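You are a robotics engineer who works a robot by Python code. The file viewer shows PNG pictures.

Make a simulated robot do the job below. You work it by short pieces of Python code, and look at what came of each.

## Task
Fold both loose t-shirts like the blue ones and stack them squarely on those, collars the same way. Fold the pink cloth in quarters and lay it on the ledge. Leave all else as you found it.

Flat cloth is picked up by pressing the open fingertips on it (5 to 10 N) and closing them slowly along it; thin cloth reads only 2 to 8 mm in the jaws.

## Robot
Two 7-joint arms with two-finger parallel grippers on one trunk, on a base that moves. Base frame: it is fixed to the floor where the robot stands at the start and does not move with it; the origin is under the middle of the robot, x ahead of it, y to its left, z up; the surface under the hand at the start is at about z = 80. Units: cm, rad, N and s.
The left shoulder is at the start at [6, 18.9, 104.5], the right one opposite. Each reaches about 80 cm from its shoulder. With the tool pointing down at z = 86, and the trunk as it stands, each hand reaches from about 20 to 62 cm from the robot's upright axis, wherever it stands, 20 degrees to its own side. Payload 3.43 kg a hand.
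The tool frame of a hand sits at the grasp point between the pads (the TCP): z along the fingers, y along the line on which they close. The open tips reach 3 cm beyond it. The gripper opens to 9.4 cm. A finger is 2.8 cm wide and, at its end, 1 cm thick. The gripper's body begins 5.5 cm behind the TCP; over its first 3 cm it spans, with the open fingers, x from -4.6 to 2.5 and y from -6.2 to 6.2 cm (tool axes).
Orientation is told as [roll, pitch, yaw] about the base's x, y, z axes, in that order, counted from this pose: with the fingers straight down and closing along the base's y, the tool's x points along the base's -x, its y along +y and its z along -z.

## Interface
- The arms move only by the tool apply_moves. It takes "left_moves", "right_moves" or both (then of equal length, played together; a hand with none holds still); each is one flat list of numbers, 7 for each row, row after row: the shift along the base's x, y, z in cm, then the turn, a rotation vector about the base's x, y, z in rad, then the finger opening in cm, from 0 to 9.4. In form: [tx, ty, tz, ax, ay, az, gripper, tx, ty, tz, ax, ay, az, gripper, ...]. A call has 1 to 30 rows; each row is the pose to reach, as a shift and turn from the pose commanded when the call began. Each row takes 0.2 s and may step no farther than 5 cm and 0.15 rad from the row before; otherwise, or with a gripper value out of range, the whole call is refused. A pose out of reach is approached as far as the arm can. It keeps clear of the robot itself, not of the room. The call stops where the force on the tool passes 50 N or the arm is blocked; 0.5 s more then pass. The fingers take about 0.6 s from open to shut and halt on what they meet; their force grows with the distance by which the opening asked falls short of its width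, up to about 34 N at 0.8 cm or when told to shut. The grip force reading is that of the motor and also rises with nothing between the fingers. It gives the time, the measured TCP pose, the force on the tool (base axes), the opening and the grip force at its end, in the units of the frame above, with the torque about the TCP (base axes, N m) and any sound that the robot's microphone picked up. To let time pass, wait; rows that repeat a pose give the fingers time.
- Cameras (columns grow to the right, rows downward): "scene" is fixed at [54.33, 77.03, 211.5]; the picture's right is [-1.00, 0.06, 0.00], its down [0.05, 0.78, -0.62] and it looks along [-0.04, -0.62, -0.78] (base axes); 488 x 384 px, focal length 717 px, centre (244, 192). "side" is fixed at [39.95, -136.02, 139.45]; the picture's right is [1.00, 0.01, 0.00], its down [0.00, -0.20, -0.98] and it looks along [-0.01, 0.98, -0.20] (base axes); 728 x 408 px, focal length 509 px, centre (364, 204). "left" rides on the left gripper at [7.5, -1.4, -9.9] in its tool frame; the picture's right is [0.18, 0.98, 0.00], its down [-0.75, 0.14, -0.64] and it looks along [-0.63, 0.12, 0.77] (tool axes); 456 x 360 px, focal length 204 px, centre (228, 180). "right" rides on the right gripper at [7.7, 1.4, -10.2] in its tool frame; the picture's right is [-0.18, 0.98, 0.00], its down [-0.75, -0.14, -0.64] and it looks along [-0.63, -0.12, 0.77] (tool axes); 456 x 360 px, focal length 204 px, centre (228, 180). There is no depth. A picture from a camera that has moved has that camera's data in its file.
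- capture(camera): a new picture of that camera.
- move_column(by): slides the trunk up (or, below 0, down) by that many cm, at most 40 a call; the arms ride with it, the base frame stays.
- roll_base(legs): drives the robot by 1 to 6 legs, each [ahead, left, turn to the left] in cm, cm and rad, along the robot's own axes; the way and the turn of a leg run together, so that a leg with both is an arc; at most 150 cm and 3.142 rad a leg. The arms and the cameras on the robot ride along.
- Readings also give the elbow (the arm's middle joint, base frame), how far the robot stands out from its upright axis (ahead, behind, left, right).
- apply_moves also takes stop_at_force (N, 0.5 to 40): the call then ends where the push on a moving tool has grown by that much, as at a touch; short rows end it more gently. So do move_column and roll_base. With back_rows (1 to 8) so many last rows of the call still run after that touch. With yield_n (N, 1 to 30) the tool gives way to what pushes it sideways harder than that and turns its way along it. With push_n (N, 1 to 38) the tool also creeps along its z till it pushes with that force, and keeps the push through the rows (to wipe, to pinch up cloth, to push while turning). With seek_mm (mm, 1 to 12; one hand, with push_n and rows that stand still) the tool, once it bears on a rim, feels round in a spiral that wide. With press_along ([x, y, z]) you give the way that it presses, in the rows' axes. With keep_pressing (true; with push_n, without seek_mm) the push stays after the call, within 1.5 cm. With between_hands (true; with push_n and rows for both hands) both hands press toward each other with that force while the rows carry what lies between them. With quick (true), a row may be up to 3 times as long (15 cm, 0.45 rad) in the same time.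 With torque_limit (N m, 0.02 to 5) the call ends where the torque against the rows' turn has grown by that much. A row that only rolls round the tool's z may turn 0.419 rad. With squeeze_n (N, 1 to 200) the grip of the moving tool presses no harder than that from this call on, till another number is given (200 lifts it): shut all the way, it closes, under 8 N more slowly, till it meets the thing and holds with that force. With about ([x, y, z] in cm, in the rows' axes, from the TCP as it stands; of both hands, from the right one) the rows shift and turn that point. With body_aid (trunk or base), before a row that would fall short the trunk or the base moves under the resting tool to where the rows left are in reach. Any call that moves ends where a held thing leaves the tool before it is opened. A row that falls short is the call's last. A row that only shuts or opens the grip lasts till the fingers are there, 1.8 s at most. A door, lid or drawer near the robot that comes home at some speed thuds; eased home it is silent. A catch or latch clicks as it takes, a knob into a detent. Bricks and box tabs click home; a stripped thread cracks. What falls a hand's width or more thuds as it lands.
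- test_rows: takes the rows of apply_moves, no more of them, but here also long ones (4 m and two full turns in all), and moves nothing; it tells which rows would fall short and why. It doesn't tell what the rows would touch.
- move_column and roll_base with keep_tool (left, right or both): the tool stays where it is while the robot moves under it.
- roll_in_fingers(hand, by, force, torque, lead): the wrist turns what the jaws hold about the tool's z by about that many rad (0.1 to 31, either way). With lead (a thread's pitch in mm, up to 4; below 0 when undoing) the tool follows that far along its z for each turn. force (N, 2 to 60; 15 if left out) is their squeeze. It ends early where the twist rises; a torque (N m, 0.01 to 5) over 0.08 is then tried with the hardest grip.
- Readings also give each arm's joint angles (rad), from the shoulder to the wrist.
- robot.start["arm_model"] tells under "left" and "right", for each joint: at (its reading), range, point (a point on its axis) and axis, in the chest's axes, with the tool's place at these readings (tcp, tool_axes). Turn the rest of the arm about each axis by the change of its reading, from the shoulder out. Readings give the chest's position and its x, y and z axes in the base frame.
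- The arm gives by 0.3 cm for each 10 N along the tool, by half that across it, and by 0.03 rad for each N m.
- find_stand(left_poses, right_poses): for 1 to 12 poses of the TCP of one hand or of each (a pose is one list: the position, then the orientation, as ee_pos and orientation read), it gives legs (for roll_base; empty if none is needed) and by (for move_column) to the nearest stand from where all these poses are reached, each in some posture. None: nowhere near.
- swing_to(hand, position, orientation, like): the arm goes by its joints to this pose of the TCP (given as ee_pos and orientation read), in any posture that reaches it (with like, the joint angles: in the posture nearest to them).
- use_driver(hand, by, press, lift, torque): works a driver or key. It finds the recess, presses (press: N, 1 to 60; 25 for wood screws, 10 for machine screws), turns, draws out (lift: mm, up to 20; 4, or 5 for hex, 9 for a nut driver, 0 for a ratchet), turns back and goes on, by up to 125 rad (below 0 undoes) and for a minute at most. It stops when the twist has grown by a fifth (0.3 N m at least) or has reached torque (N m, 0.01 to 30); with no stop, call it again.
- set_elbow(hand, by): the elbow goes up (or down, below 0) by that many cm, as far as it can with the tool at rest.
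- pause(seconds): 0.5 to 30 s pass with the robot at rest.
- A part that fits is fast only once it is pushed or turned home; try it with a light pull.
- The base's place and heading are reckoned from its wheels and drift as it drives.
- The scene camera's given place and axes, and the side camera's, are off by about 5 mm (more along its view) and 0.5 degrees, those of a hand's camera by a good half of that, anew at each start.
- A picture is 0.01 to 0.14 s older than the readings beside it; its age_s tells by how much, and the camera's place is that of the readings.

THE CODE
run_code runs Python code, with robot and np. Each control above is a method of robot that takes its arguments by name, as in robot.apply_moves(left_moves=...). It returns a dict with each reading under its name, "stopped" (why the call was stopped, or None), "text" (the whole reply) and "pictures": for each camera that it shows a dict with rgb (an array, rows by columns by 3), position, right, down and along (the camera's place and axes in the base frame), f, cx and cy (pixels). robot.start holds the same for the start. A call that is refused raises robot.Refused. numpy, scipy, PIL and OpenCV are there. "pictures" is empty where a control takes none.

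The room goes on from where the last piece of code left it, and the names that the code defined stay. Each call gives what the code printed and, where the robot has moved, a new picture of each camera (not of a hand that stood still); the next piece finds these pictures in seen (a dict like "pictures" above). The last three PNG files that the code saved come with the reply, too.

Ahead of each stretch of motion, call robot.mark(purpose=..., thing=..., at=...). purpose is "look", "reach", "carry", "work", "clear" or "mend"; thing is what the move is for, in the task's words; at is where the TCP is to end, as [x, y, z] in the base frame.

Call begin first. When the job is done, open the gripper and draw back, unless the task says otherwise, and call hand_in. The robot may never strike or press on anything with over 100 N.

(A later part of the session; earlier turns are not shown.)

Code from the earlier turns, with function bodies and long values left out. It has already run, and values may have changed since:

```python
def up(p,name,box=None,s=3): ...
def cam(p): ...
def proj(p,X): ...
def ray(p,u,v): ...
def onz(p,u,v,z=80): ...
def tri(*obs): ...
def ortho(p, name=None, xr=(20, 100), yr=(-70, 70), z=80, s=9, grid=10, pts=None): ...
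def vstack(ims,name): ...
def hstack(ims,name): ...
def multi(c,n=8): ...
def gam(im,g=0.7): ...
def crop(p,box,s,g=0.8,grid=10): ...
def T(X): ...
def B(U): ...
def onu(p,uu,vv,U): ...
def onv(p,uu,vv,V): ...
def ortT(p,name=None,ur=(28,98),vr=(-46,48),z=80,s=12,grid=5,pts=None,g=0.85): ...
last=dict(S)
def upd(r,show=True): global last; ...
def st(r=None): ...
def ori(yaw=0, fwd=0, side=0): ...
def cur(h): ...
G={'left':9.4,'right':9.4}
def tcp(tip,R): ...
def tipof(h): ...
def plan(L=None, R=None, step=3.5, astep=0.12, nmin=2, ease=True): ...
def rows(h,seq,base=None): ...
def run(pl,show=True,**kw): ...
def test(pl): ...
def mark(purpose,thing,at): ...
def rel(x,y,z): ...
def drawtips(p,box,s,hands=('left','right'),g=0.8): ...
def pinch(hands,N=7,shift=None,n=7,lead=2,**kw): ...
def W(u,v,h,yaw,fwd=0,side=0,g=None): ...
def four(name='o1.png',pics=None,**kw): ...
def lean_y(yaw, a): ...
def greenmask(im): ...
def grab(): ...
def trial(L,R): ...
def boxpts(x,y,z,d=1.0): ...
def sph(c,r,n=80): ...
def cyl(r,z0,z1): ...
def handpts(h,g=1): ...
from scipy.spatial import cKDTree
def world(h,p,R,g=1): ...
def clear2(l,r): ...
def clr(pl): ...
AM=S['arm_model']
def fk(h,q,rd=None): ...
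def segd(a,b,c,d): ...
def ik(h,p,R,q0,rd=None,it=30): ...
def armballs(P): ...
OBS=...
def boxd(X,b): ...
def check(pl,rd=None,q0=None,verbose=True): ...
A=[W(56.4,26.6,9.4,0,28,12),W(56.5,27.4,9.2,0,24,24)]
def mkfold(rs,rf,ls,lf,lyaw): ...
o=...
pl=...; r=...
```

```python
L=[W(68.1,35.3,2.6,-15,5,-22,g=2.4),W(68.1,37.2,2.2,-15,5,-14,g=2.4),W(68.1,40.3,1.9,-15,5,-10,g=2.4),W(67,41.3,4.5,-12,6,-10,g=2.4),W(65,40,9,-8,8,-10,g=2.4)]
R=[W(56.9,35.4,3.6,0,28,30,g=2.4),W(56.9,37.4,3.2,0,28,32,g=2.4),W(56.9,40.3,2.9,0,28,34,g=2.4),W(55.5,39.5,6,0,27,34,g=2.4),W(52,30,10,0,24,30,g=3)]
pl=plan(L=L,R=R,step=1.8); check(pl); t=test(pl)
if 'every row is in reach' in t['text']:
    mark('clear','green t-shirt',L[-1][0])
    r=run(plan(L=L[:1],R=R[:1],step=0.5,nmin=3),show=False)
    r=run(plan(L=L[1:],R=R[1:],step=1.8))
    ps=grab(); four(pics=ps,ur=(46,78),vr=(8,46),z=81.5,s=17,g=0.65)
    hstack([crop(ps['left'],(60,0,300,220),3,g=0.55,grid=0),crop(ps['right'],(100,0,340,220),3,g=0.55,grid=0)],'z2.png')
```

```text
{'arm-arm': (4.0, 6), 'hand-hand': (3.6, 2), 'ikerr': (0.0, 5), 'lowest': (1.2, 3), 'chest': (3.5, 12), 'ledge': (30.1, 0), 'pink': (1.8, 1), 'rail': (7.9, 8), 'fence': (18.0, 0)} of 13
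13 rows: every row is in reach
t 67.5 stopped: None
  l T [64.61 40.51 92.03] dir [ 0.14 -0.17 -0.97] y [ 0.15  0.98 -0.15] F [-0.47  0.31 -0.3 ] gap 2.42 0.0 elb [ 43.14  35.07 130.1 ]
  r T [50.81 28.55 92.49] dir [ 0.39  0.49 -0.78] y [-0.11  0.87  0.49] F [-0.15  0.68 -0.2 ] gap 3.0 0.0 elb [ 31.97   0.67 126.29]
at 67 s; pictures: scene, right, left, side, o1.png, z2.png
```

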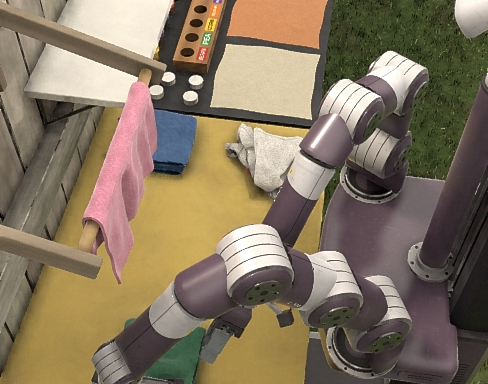

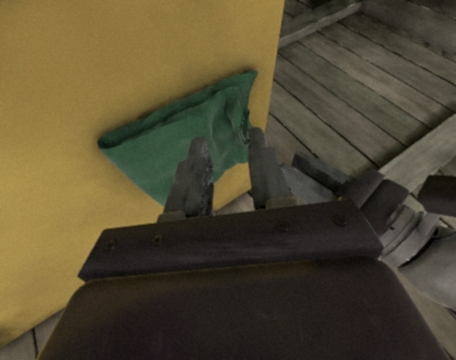

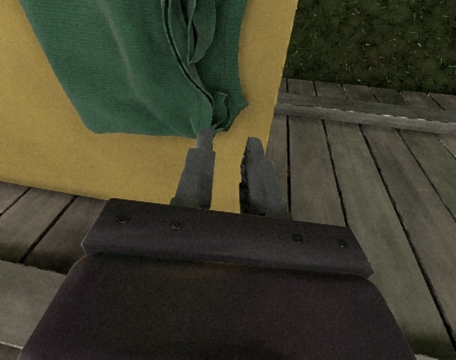

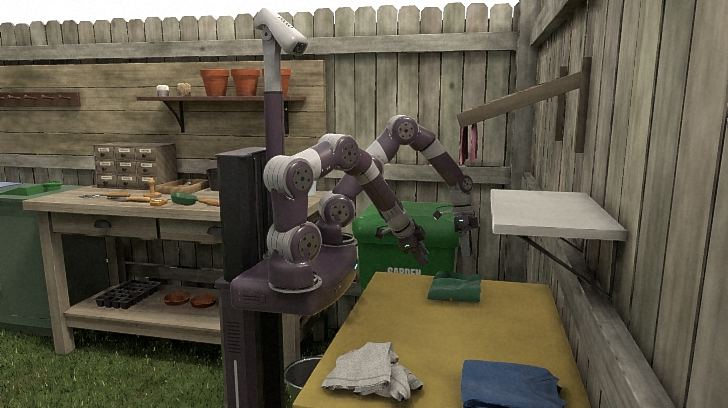

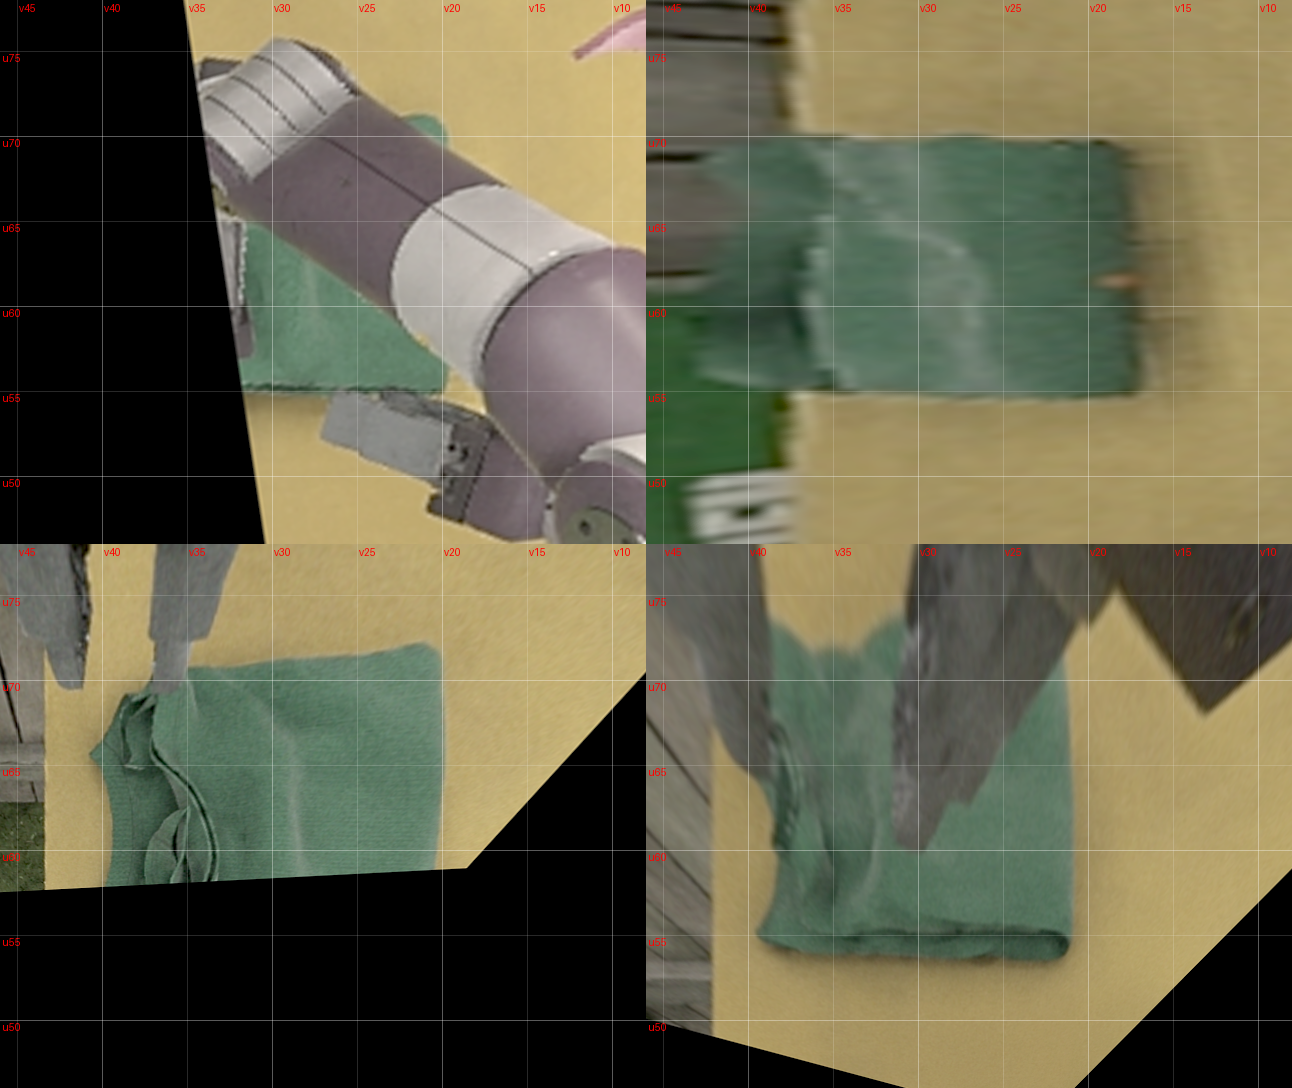

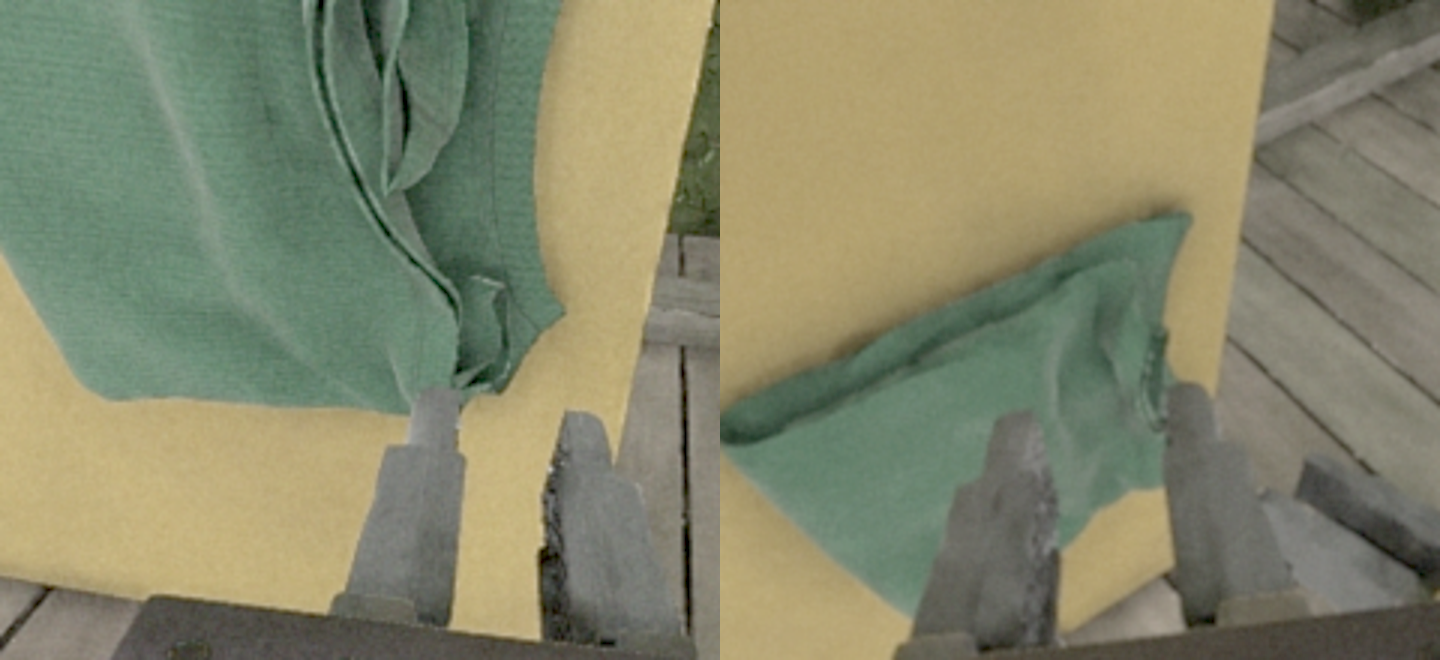

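```python
L=[W(63.5,35,7.5,-50,3,-11,g=4.5),W(62,30.5,4.2,-90,0,-12,g=6.5),W(62,30.3,2.2,-90,0,-12,g=6.5)]
R=[W(56,19,9,0,14,38,g=3.6),W(61,16,5,0,3,48,g=4),W(62,18.5,2.5,0,0,50,g=4)]
pl=plan(L=L,R=R,step=3); o,q=check(pl); t=test(pl)
if 'every row is in reach' in t['text'] and min(o['arm-arm'])>3 and min(o['hand-hand'])>3:
    mark('reach','green t-shirt, its fold',R[-1][0]); r=run(pl)
    mark('work','green t-shirt, hold it down',[62,31,84.2])
    r=upd(robot.apply_moves(left_moves=[0,0,0,0,0,0,6.5]*2,push_n=3.5,press_along=[0,0,-1])); print(tipof('left'),tipof('right'))
    ps=grab(); four(pics=ps,ur=(46,78),vr=(8,46),z=81.5,s=17,g=0.65)
    hstack([crop(ps['left'],(110,40,350,220),3,g=0.55,grid=0),crop(ps['right'],(140,40,380,220),3,g=0.55,grid=0)],'z2.png')
```

```text
{'arm-arm': (8.5, 0), 'hand-hand': (9.0, 14), 'ikerr': (0.0, 9), 'lowest': (0.3, 14), 'chest': (3.9, 0), 'ledge': (10.6, 14), 'pink': (1.0, 7), 'rail': (7.6, 6), 'fence': (21.7, 0)} of 15
15 rows: every row is in reach
t 71.0 stopped: None
  l T [61.99 30.96 85.24] dir [ 0.   -0.21 -0.98] y [1. 0. 0.] F [-1.02 -0.01  0.2 ] gap 6.44 0.2 elb [ 46.67  31.42 127.8 ]
  r T [62.04 16.21 84.5 ] dir [-0.    0.76 -0.65] y [0.01 0.65 0.76] F [ 0.15  0.24 -0.5 ] gap 3.9 0.0 elb [ 48.87  -3.8  121.49]
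t 72.0 stopped: None
  l T [61.98 30.9  85.04] dir [ 0.   -0.21 -0.98] y [1. 0. 0.] F [-0.84  0.13  0.3 ] gap 6.44 0.0 elb [ 46.79  31.42 127.7 ]
  r T [62.04 16.19 84.53] dir [-0.    0.76 -0.65] y [0.01 0.65 0.76] F [-0.18  0.37 -0.7 ] gap 3.9 0.1 elb [ 48.87  -3.8  121.49]
[61.98 30.27 82.11] [62.03 18.48 82.59]
at 72 s; pictures: scene, right, left, side, o1.png, z2.png
```

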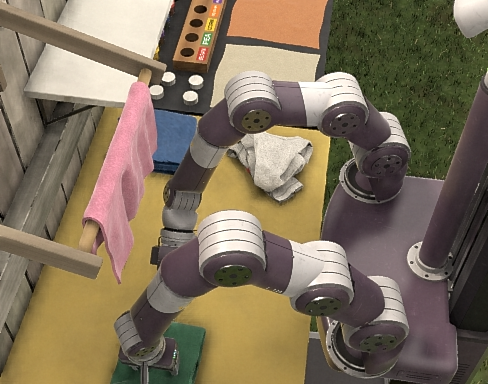

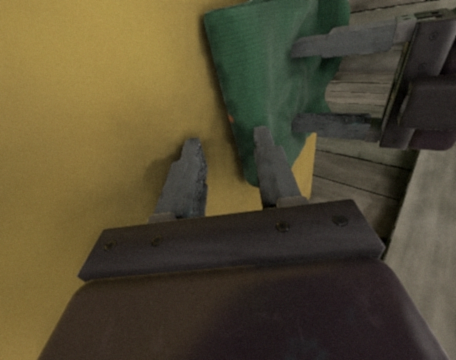

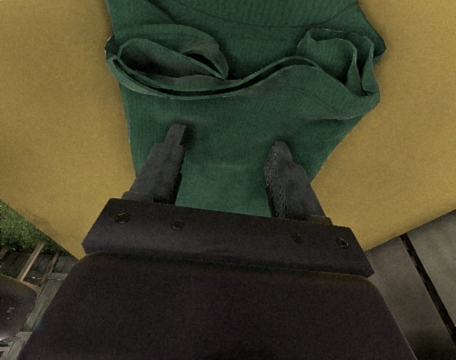

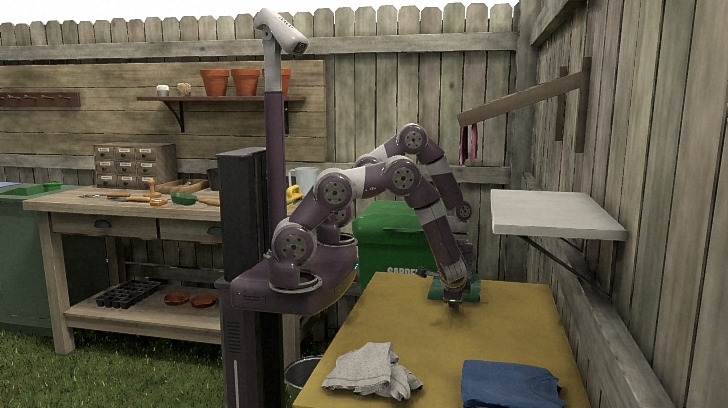

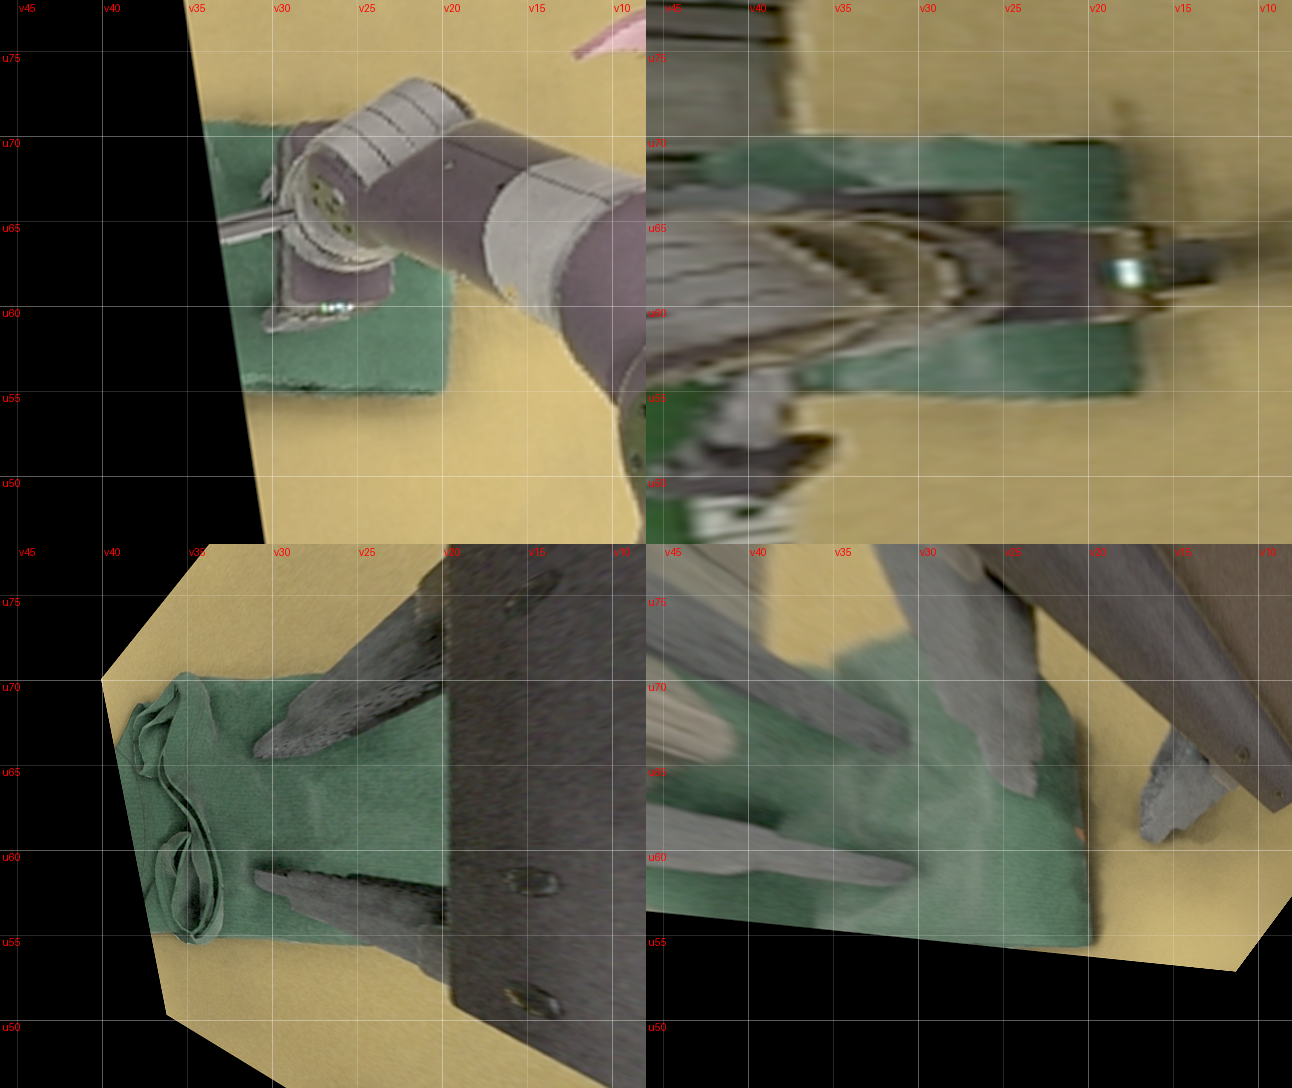

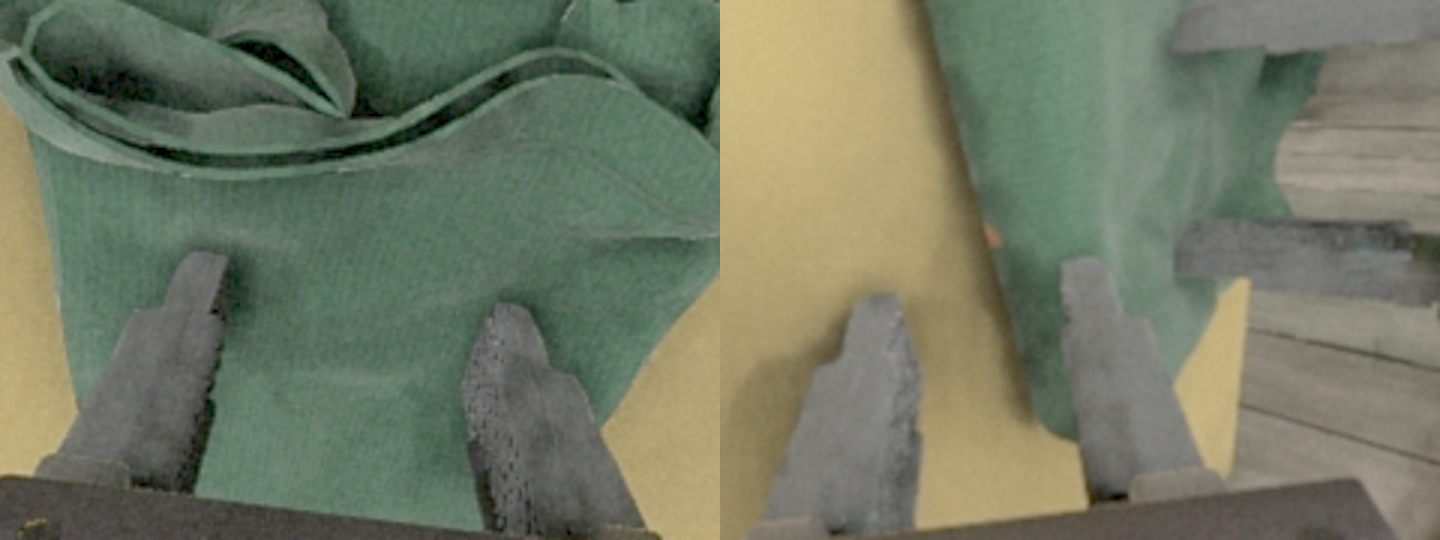

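```python
mark('reach','green t-shirt, its fold',[62,21.3,84.2])
lm=[];rm=[]
for i in range(12):
    d=B([0,5.2*max(0,i-4)/7,0]); lm+=[0,0,0,0,0,0,6.5]; rm+=[*map(float,d),0,0,0,4.0]
r=upd(robot.apply_moves(left_moves=lm,right_moves=rm,push_n=2.5,press_along=[0,0,-1])); print(tipof('left'),tipof('right'))
ps=grab(); crop(ps['right'],(140,20,380,220),5,g=0.55,grid=0).save('z2.png')
```

```text
t 74.8 stopped: None
  l T [61.96 30.87 84.66] dir [ 0.   -0.21 -0.98] y [1. 0. 0.] F [-0.41  0.01  2.1 ] gap 6.44 0.1 elb [ 47.07  31.5  127.4 ]
  r T [61.96 21.23 84.24] dir [-0.    0.76 -0.65] y [0.01 0.65 0.76] F [-1.62 -3.92  3.8 ] gap 3.9 0.1 elb [ 48.39  -0.64 120.6 ]
[61.96 30.25 81.73] [61.96 23.51 82.29]
at 75 s; pictures: scene, right, left, side, z2.png
```

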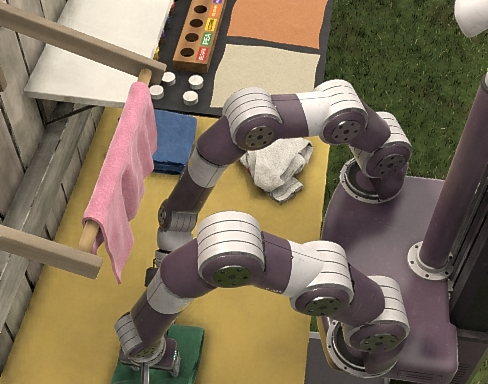

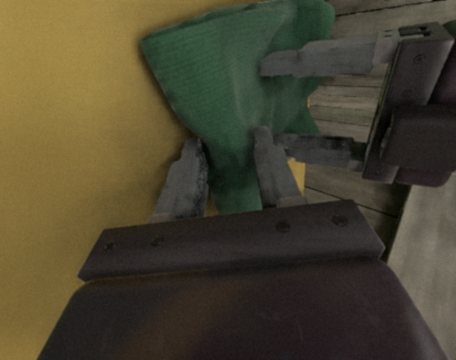

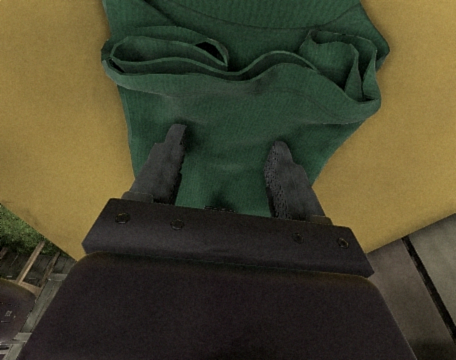

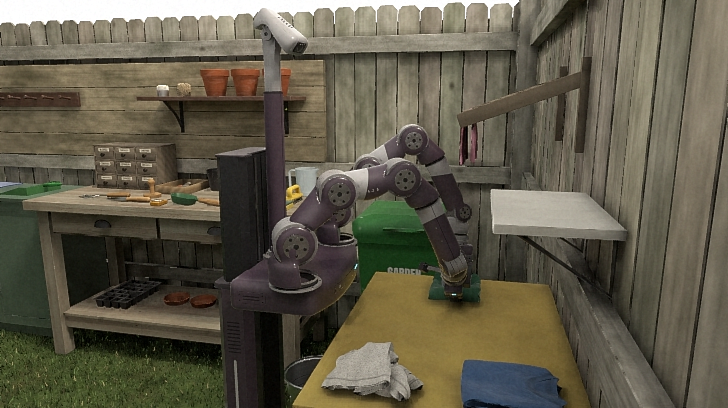

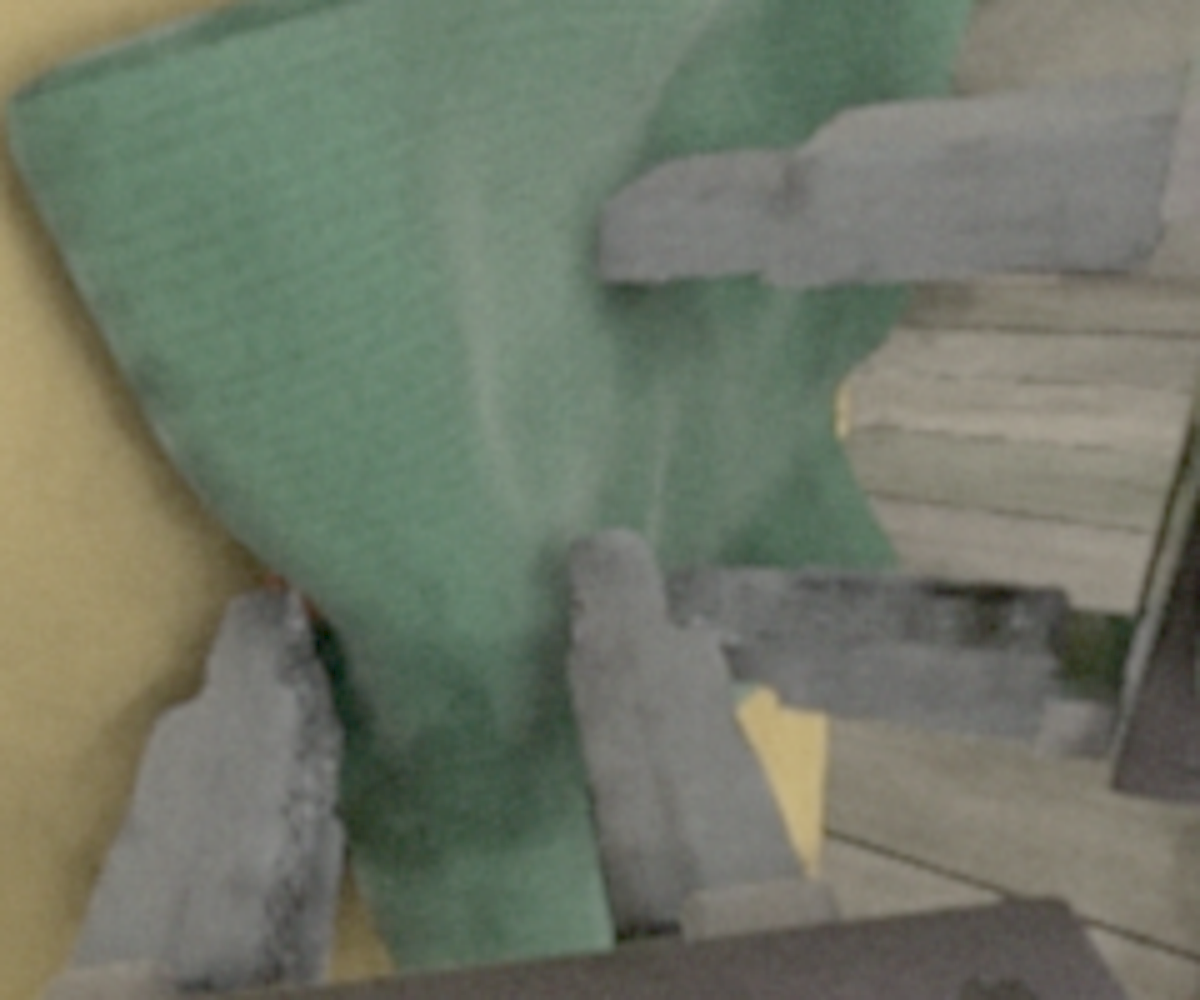

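```python
mark('work','green t-shirt, grip the fold',[62,22.4,83.9])
rm=[]
for dv,dz,g in [(0.5,0.05,4),(1.0,0.05,3.4),(1.2,0.05,2.6),(1.2,0,1.8),(1.2,-0.2,0.9),(1.2,-0.4,0),(1.2,-0.4,0),(1.2,-0.4,0)]:
    rm+=[*map(float,B([0,dv,dz])),0,0,0,g]
r=upd(robot.apply_moves(right_moves=rm)); G['right']=0; print(tipof('right'))
ps=grab(); hstack([crop(ps['right'],(140,20,340,220),4,g=0.55,grid=0),crop(ps['left'],(100,20,380,220),2.6,g=0.55,grid=0)],'z2.png')
```

```text
t 77.1 stopped: None
  l T [61.97 30.92 84.65] dir [ 0.   -0.21 -0.98] y [1. 0. 0.] F [-0.35 -0.28  2.  ] gap 6.44 0.2 elb [ 46.99  31.48 127.51]
  r T [62.   22.58 83.77] dir [ 0.    0.76 -0.64] y [0.   0.64 0.76] F [ 0.26 -0.25  0.2 ] gap 0.74 28.9 elb [ 48.42   0.19 119.89]
[62.01 24.87 81.84]
at 77 s; pictures: scene, right, side, z2.png
```

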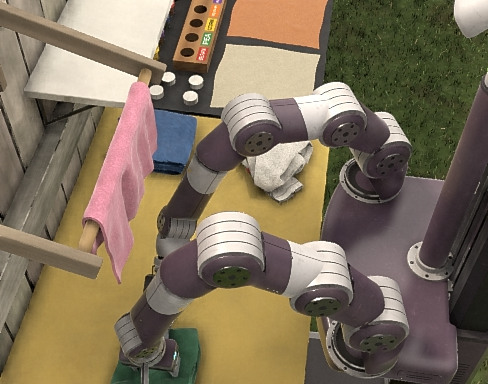

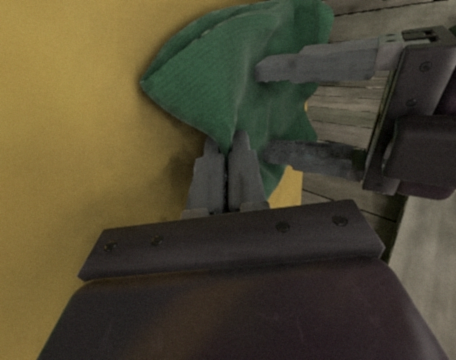

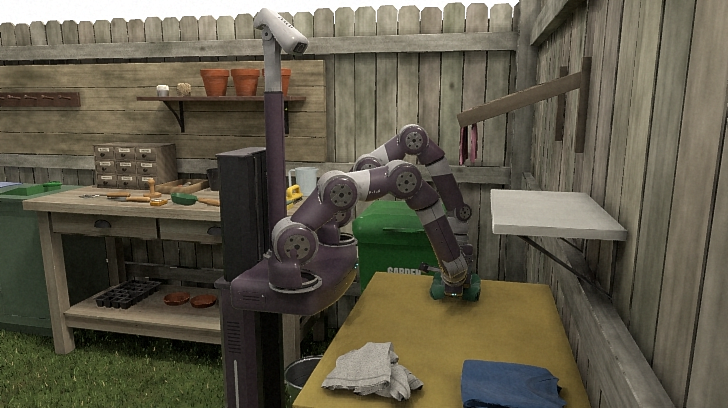

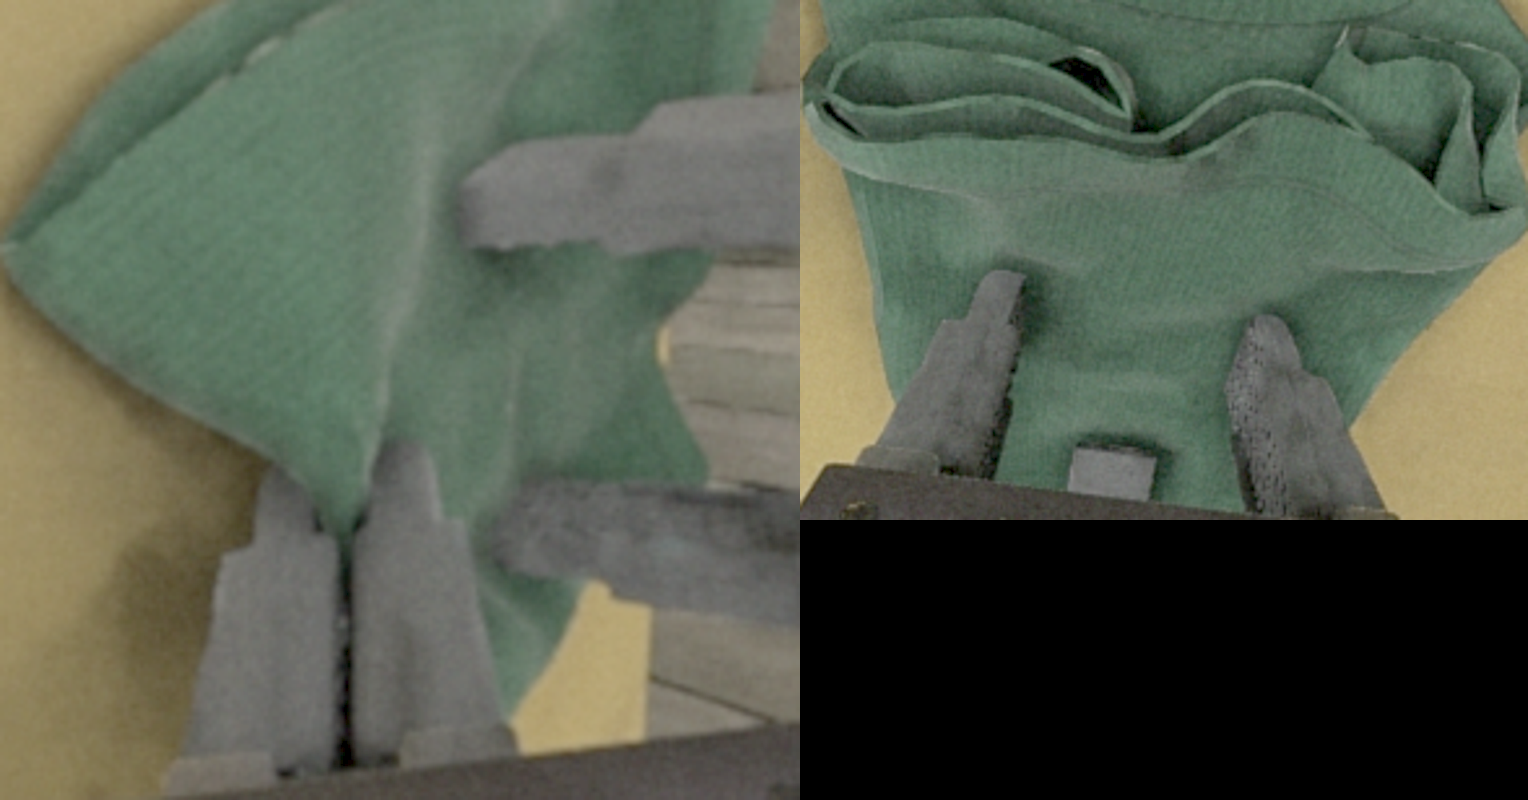

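```python
mark('work','green t-shirt, smooth the hem',[62,40,84.3])
r=run(plan(L=[W(62,32,1.85,-90,0,-12),W(62,36,1.55,-90,0,-12),W(62,39.3,1.3,-90,0,-10),W(61.5,40,4,-90,0,-10)],step=1.6))
ps=grab(); crop(ps['left'],(80,60,400,260),4,g=0.55,grid=0).save('z2.png')
L=[W(58,41,8,-80,4,-8),W(54,40,11,-60,8,-5),W(50,39,12,-35,10,0),W(48,38,12,-20,10,0)]
R=[W(61.5,24.5,7,0,3,40),W(59.5,23.5,14,8,12,28),W(57,19,21,35,22,15),W(58,5,23,80,32,3)]
pl=plan(L=L,R=R,step=2.6,astep=0.1); o,q=check(pl); t=test(pl); print(np.round(o['pink'],1),np.round(o['arm-arm'],1))
```

```text
t 79.3 stopped: None
  l T [61.47 40.52 86.91] dir [-0.   -0.17 -0.98] y [ 1. -0. -0.] F [-0.49 -0.1  -0.5 ] gap 6.44 0.0 elb [ 45.17  36.1  127.79]
  r T [62.01 22.61 83.75] dir [ 0.    0.76 -0.64] y [0.01 0.64 0.76] F [ 0.53 -0.09  0.1 ] gap 0.74 28.2 elb [ 48.42   0.19 119.89]
{'arm-arm': (13.7, 10), 'hand-hand': (12.1, 6), 'ikerr': (21.9, 21), 'lowest': (2.0, 0), 'chest': (8.5, 21), 'ledge': (12.8, 0), 'pink': (4.1, 5), 'rail': (9.1, 0), 'fence': (23.8, 0)} of 22
22 rows: right hand would fall short: row 7, 8, 9, 10, 11, 12, 13, 14, 15, 16, 17, 18, 19, 20, 21, 22 (row 7: joint 7 at its end (1 is at the shoulder); short by 0.7 cm and 0.035 rad; another posture of the arm reaches the last pose; with body_aid the robot looks for a place from which the rows are in reach)
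[4.9 5.4 4.6 4.3 4.3 4.1 4.2 4.6 5.5 6.1 6.5 6.6 6.6 6.5 6.3 6.2 6.1 6.1 6.2 6.4 6.9 7.3] [19.2 18.7 17.9 17.  15.9 15.  14.4 14.  13.8 13.7 13.7 13.8 14.1 14.8 15.8 16.3 16.6 17.1 17.8 18.5 19.2 19.4]
at 79 s; pictures: scene, left, side, z2.png
```

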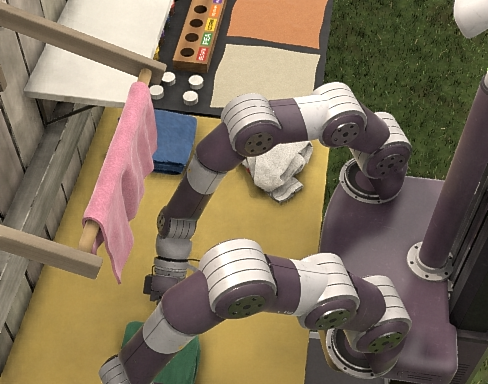

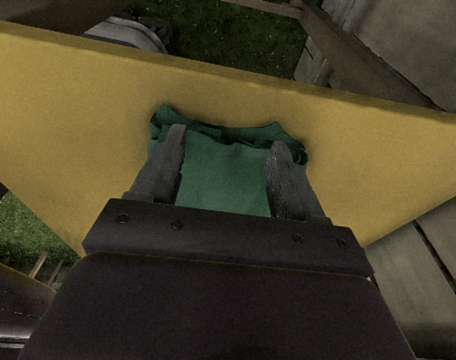

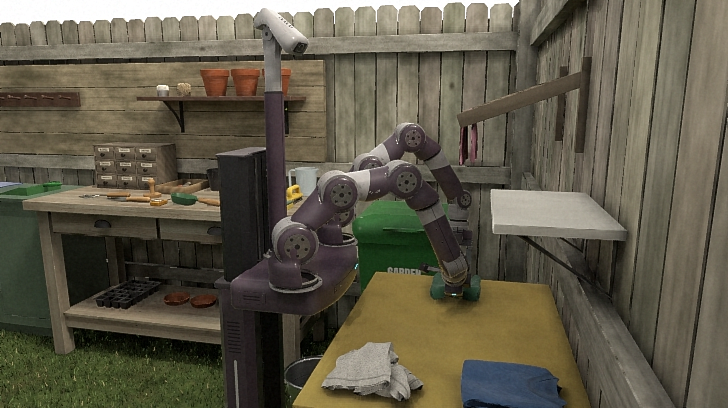

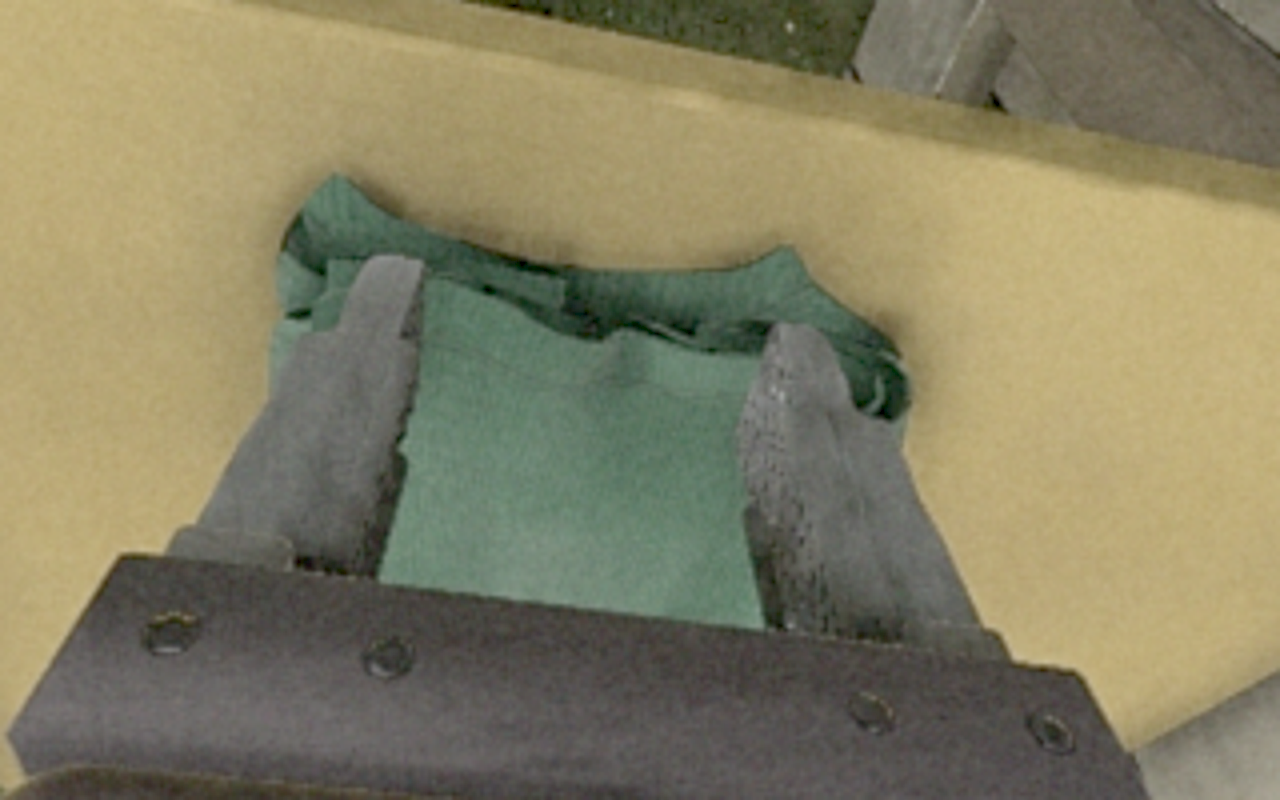

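```python
print(last['right_joint angles'])
def jt(pl,h='right',every=2):
    q=last[h+'_joint angles']
    for i,(p,R,g) in enumerate(pl[h]):
        q,e=ik(h,p,R,q)
        if i%every==0 or i==len(pl[h])-1: print(i,q.round(2),round(e,1),fk(h,q)[0][3].round(0))
    return q
END=[W(68,-22,22.5,90,55,0),W(80,-27.3,21.5,90,70,0),W(68,-27.3,6,90,52,0)]
for nm_,R in dict(a=[W(61.5,24.5,7,0,-2,40),W(59,22,14,0,0,24),W(55,17,21,25,6,8),W(55,0,23,80,15,0)],
              b=[W(61.5,24.5,7,0,0,40),W(59,22,14,10,5,26),W(55,17,21,50,10,12),W(56,0,23,90,22,0)]).items():
    pl=plan(R=R+END,step=2.6,astep=0.1); print(nm_); jt(pl,every=4); t=test(pl)
```

```text
[-0.459, 0.742, 0.468, 1.484, -1.524, -0.752, 2.173]
a
0 [-0.47  0.72  0.43  1.51 -1.6  -0.72  2.27] 0.0 [ 48.   0. 121.]
4 [-0.56  0.72 -0.21  1.9  -2.28 -0.61  3.  ] 0.7 [ 42.  -0. 130.]
8 [-0.59  0.42 -0.11  1.98 -2.58 -0.66  3.  ] 4.0 [ 37.  -3. 134.]
12 [-0.62  0.3  -0.11  1.97 -2.86 -0.79  3.  ] 3.7 [ 34.  -5. 136.]
16 [-0.48  0.15 -0.07  2.12 -2.86 -0.74  2.47] 4.8 [ 31.  -8. 137.]
20 [-0.28  0.01 -0.07  2.29 -2.86 -0.65  1.87] 4.9 [ 27. -11. 138.]
24 [-0.03 -0.1  -0.09  2.49 -2.86 -0.32  1.45] 3.4 [ 23. -12. 138.]
28 [ 0.22 -0.15  0.21  2.34 -1.53 -0.14 -0.15] 0.0 [ 26. -12. 137.]
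32 [ 0.43 -0.25  0.87  1.78 -1.02 -0.43 -0.82] 0.0 [ 32. -15. 132.]
36 [ 0.44  0.03  0.98  1.37 -0.81 -0.58 -1.02] 0.0 [ 39. -18. 127.]
40 [ 0.48  0.05  1.06  1.46 -0.86 -0.53 -1.05] 0.0 [ 39. -19. 126.]
44 [ 0.56 -0.01  1.21  1.55 -0.83 -0.6  -1.21] 0.0 [ 38. -20. 124.]
45 rows: right hand would fall short: row 4, 5, 6, 7, 8, 9, 10, 11, 12, 13, 14, 15, 16, 17, 18, 19, 20, 21, 22 (row 4: joint 7 at its end (1 is at the shoulder); short by 3.8 cm and 0.14 rad; another posture of the arm reaches the last pose; with body_aid the robot looks for a place from which the rows are in reach)
b
0 [-0.47  0.71  0.43  1.51 -1.59 -0.72  2.25] 0.0 [ 48.   0. 121.]
4 [-0.58  0.5   0.18  1.73 -2.28 -0.55  2.9 ] 0.0 [ 41.  -1. 130.]
8 [-0.65  0.5  -0.21  2.   -2.69 -0.6   3.  ] 0.7 [ 37.  -2. 134.]
12 [-0.7   0.37 -0.21  2.05 -2.86 -0.66  3.  ] 3.8 [ 33.  -4. 136.]
16 [-0.55  0.18 -0.09  2.13 -2.86 -0.63  2.33] 4.1 [ 31.  -8. 137.]
20 [-0.32  0.   -0.09  2.35 -2.86 -0.5   1.72] 4.9 [ 26. -11. 138.]
24 [-0.06 -0.06 -0.2   2.57 -2.86 -0.24  1.36] 2.2 [ 23. -12. 138.]
28 [ 0.23 -0.31  0.47  2.2  -1.64 -0.16 -0.08] 0.0 [ 26. -12. 136.]
32 [ 0.43 -0.25  0.85  1.79 -1.02 -0.43 -0.83] 0.0 [ 32. -15. 132.]
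36 [ 0.44  0.04  0.98  1.38 -0.8  -0.59 -1.02] 0.0 [ 39. -18. 127.]
40 [ 0.48  0.05  1.04  1.47 -0.85 -0.54 -1.06] 0.0 [ 39. -19. 126.]
44 [ 0.56 -0.    1.19  1.56 -0.82 -0.61 -1.21] 0.0 [ 38. -20. 124.]
45 rows: right hand would fall short: row 4, 5, 6, 7, 8, 9, 10, 11, 12, 13, 14, 15, 16, 17, 18, 19, 20, 21 (row 4: joint 7 at its end (1 is at the shoulder); short by 0.6 cm and 0.017 rad; another posture of the arm reaches the last pose; with body_aid the robot looks for a place from which the rows are in reach)
at 79 s; pictures: scene, side
```

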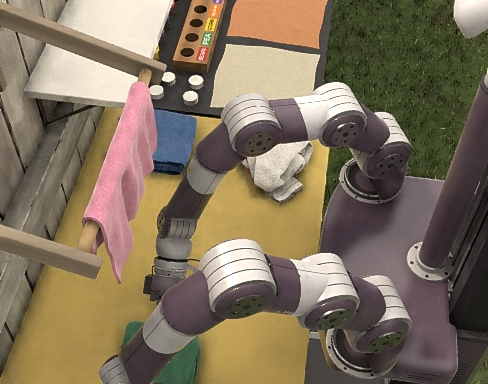

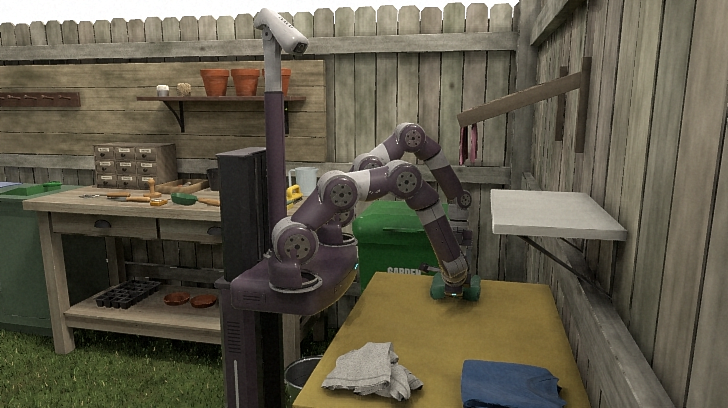

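```python
L=[W(58,41,8,-80,4,-8),W(54,40,11,-60,8,-5),W(51,39,12,-35,10,0),W(50,38,12,-20,10,0)]
R=[W(61.8,24.5,7,0,6,46),W(61,22.5,14,8,17,38),W(61,17,21,35,28,28),W(63,2,23.5,80,42,14)]
pl=plan(R=R+END,step=2.6,astep=0.1); jt(pl,every=4); t=test(pl); check(pl)
pl=plan(L=L,R=R,step=2.6,astep=0.1); o,q=check(pl); t=test(pl)
if 'every row is in reach' in t['text'] and min(o['arm-arm'])>4 and min(o['pink'])>1:
    mark('carry','green t-shirt',R[-1][0]); r=run(pl); print(last['right_joint angles'])
    ps=grab(); hstack([crop(ps['side'],(380,170,520,330),5.5,g=0.6,grid=0),crop(ps['scene'],(110,130,260,300),5,g=0.6,grid=0)],'z2.png')
```

```text
0 [-0.47  0.7   0.47  1.51 -1.52 -0.72  2.18] 0.0 [ 48.   0. 121.]
4 [-0.56  0.32  0.43  1.76 -1.56 -0.43  2.16] 0.0 [ 40.  -2. 130.]
8 [-0.6   0.2   0.23  1.96 -1.97 -0.24  2.27] 0.0 [ 35.  -4. 134.]
12 [-0.6   0.18  0.    2.17 -2.52 -0.14  2.45] 0.0 [ 32.  -6. 136.]
16 [-0.5   0.2  -0.21  2.37 -2.86 -0.1   2.35] 0.6 [ 30.  -9. 137.]
20 [-0.37  0.11 -0.21  2.49 -2.1   0.03  1.11] 0.2 [ 28. -10. 138.]
24 [-0.06 -0.31  0.48  2.19 -1.12 -0.1  -0.24] 0.0 [ 26. -12. 136.]
28 [ 0.3  -0.31  0.62  2.08 -1.13 -0.3  -0.58] 0.0 [ 28. -13. 135.]
32 [ 0.45 -0.17  0.86  1.72 -0.96 -0.48 -0.89] 0.0 [ 34. -16. 132.]
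36 [ 0.44  0.08  0.92  1.43 -0.84 -0.54 -1.  ] 0.0 [ 40. -19. 127.]
40 [ 0.5   0.06  1.05  1.52 -0.83 -0.56 -1.12] 0.0 [ 39. -20. 126.]
43 [ 0.56  0.02  1.16  1.59 -0.81 -0.62 -1.23] 0.0 [ 38. -20. 125.]
44 rows: right hand would fall short: row 11, 12, 13, 14, 15, 17 (row 11: joint 5 at its end (1 is at the shoulder); short by 1.7 cm and 0.14 rad; another posture of the arm reaches the last pose; with body_aid the robot looks for a place from which the rows are in reach)
{'arm-arm': (16.0, 4), 'hand-hand': (12.3, 3), 'ikerr': (0.7, 18), 'lowest': (2.1, 0), 'chest': (13.8, 43), 'ledge': (5.2, 34), 'pink': (5.0, 14), 'rail': (11.4, 3), 'fence': (10.1, 35)} of 44
{'arm-arm': (17.2, 6), 'hand-hand': (13.4, 0), 'ikerr': (0.7, 18), 'lowest': (1.9, 0), 'chest': (9.4, 22), 'ledge': (10.0, 22), 'pink': (4.9, 0), 'rail': (9.1, 0), 'fence': (23.9, 0)} of 23
23 rows: right hand would fall short: row 16, 17, 18, 19, 20, 21, 22, 23 (row 16: joint 5 at its end (1 is at the shoulder); short by 0.5 cm and 0.052 rad; another posture of the arm reaches the last pose; with body_aid the robot looks for a place from which the rows are in reach)
at 79 s; pictures: scene, side
```

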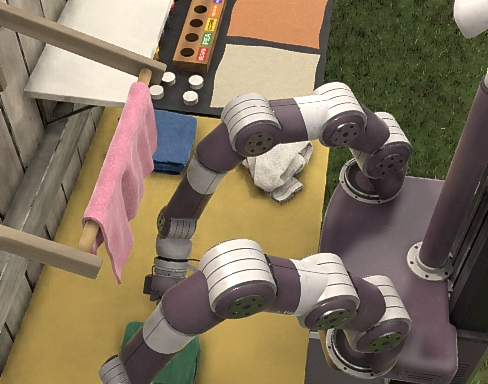

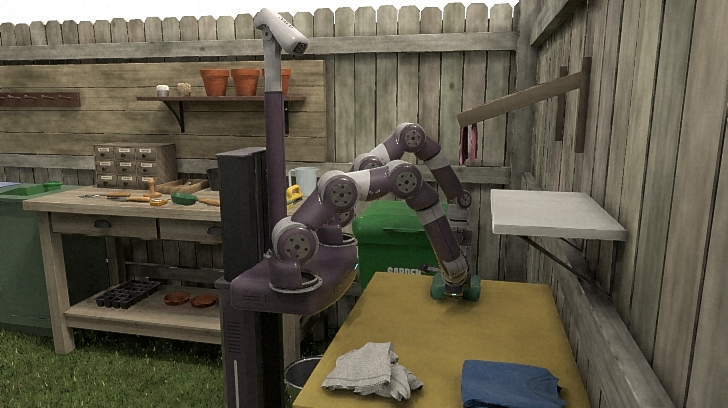

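```python
R=[W(61.8,24.5,7,0,10,48),W(61.5,22.5,14,8,24,45),W(62,17,20.5,35,38,37),W(65,2,22.5,78,54,20)]
END=[W(72,-22,22.5,90,64,4),W(80,-27.3,21.5,90,70,0),W(68,-27.3,6,90,52,0)]
pl=plan(R=R+END,step=2.6,astep=0.1); jt(pl,every=4); t0=test(pl); check(pl)
pl=plan(L=L,R=R,step=2.6,astep=0.1); o,q=check(pl); t=test(pl)
if 'every row is in reach' in t['text'] and min(o['arm-arm'])>4 and min(o['pink'])>1:
    mark('carry','green t-shirt',R[-1][0]); r=run(pl); print(last['right_joint angles'])
    ps=grab(); hstack([crop(ps['side'],(380,170,520,330),5.5,g=0.6,grid=0),crop(ps['scene'],(110,130,260,300),5,g=0.6,grid=0)],'z2.png')
```

```text
0 [-0.47  0.69  0.48  1.52 -1.48 -0.72  2.14] 0.0 [ 48.   0. 121.]
4 [-0.55  0.23  0.64  1.73 -1.13 -0.5   1.72] 0.0 [ 40.  -2. 129.]
8 [-0.58 -0.06  0.75  1.77 -1.01 -0.32  1.33] 0.0 [ 34.  -5. 132.]
12 [-0.57 -0.31  0.92  1.76 -0.79 -0.2   0.77] 0.0 [ 30.  -8. 132.]
16 [-0.51 -0.31  0.77  1.94 -0.24 -0.17 -0.17] 0.0 [ 29.  -9. 134.]
20 [-0.38 -0.31  0.67  2.1  -0.07 -0.29 -0.79] 0.0 [ 28. -10. 135.]
24 [-0.09 -0.3   0.64  2.18 -0.36 -0.42 -0.91] 0.0 [ 28. -11. 135.]
28 [ 0.25 -0.2   0.62  2.12 -0.7  -0.55 -0.92] 0.0 [ 31. -13. 134.]
32 [ 0.44 -0.    0.64  1.89 -0.79 -0.64 -1.06] 0.0 [ 36. -17. 132.]
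36 [ 0.44  0.24  0.63  1.64 -0.75 -0.59 -1.11] 0.0 [ 41. -19. 129.]
40 [ 0.5   0.24  0.75  1.74 -0.73 -0.63 -1.24] 0.0 [ 41. -21. 127.]
43 [ 0.56  0.22  0.85  1.81 -0.71 -0.7  -1.36] 0.0 [ 41. -22. 126.]
44 rows: every row is in reach
{'arm-arm': (16.1, 4), 'hand-hand': (12.3, 3), 'ikerr': (0.0, 17), 'lowest': (2.1, 0), 'chest': (13.3, 5), 'ledge': (5.5, 34), 'pink': (6.5, 0), 'rail': (12.0, 0), 'fence': (10.1, 35)} of 44
{'arm-arm': (18.2, 6), 'hand-hand': (13.5, 0), 'ikerr': (0.0, 17), 'lowest': (1.9, 0), 'chest': (9.4, 22), 'ledge': (10.6, 22), 'pink': (4.9, 0), 'rail': (9.1, 0), 'fence': (24.0, 0)} of 23
23 rows: every row is in reach
t 84.5 stopped: None
  l T [49.49 38.   95.12] dir [ 0.17  0.   -0.99] y [0.34 0.94 0.06] F [-0.47  0.31 -0.8 ] gap 6.44 0.2 elb [ 30.6   29.54 136.4 ]
  r T [ 62.53   1.05 104.2 ] dir [ 0.79  0.29 -0.54] y [-0.61  0.34 -0.71] F [ 0.25  0.26 -0.5 ] gap 0.7 26.1 elb [ 28.9  -10.39 135.58]
[-0.3, -0.202, 0.489, 2.251, -0.099, -0.4, -0.942]
at 85 s; pictures: scene, right, left, side, z2.png
```

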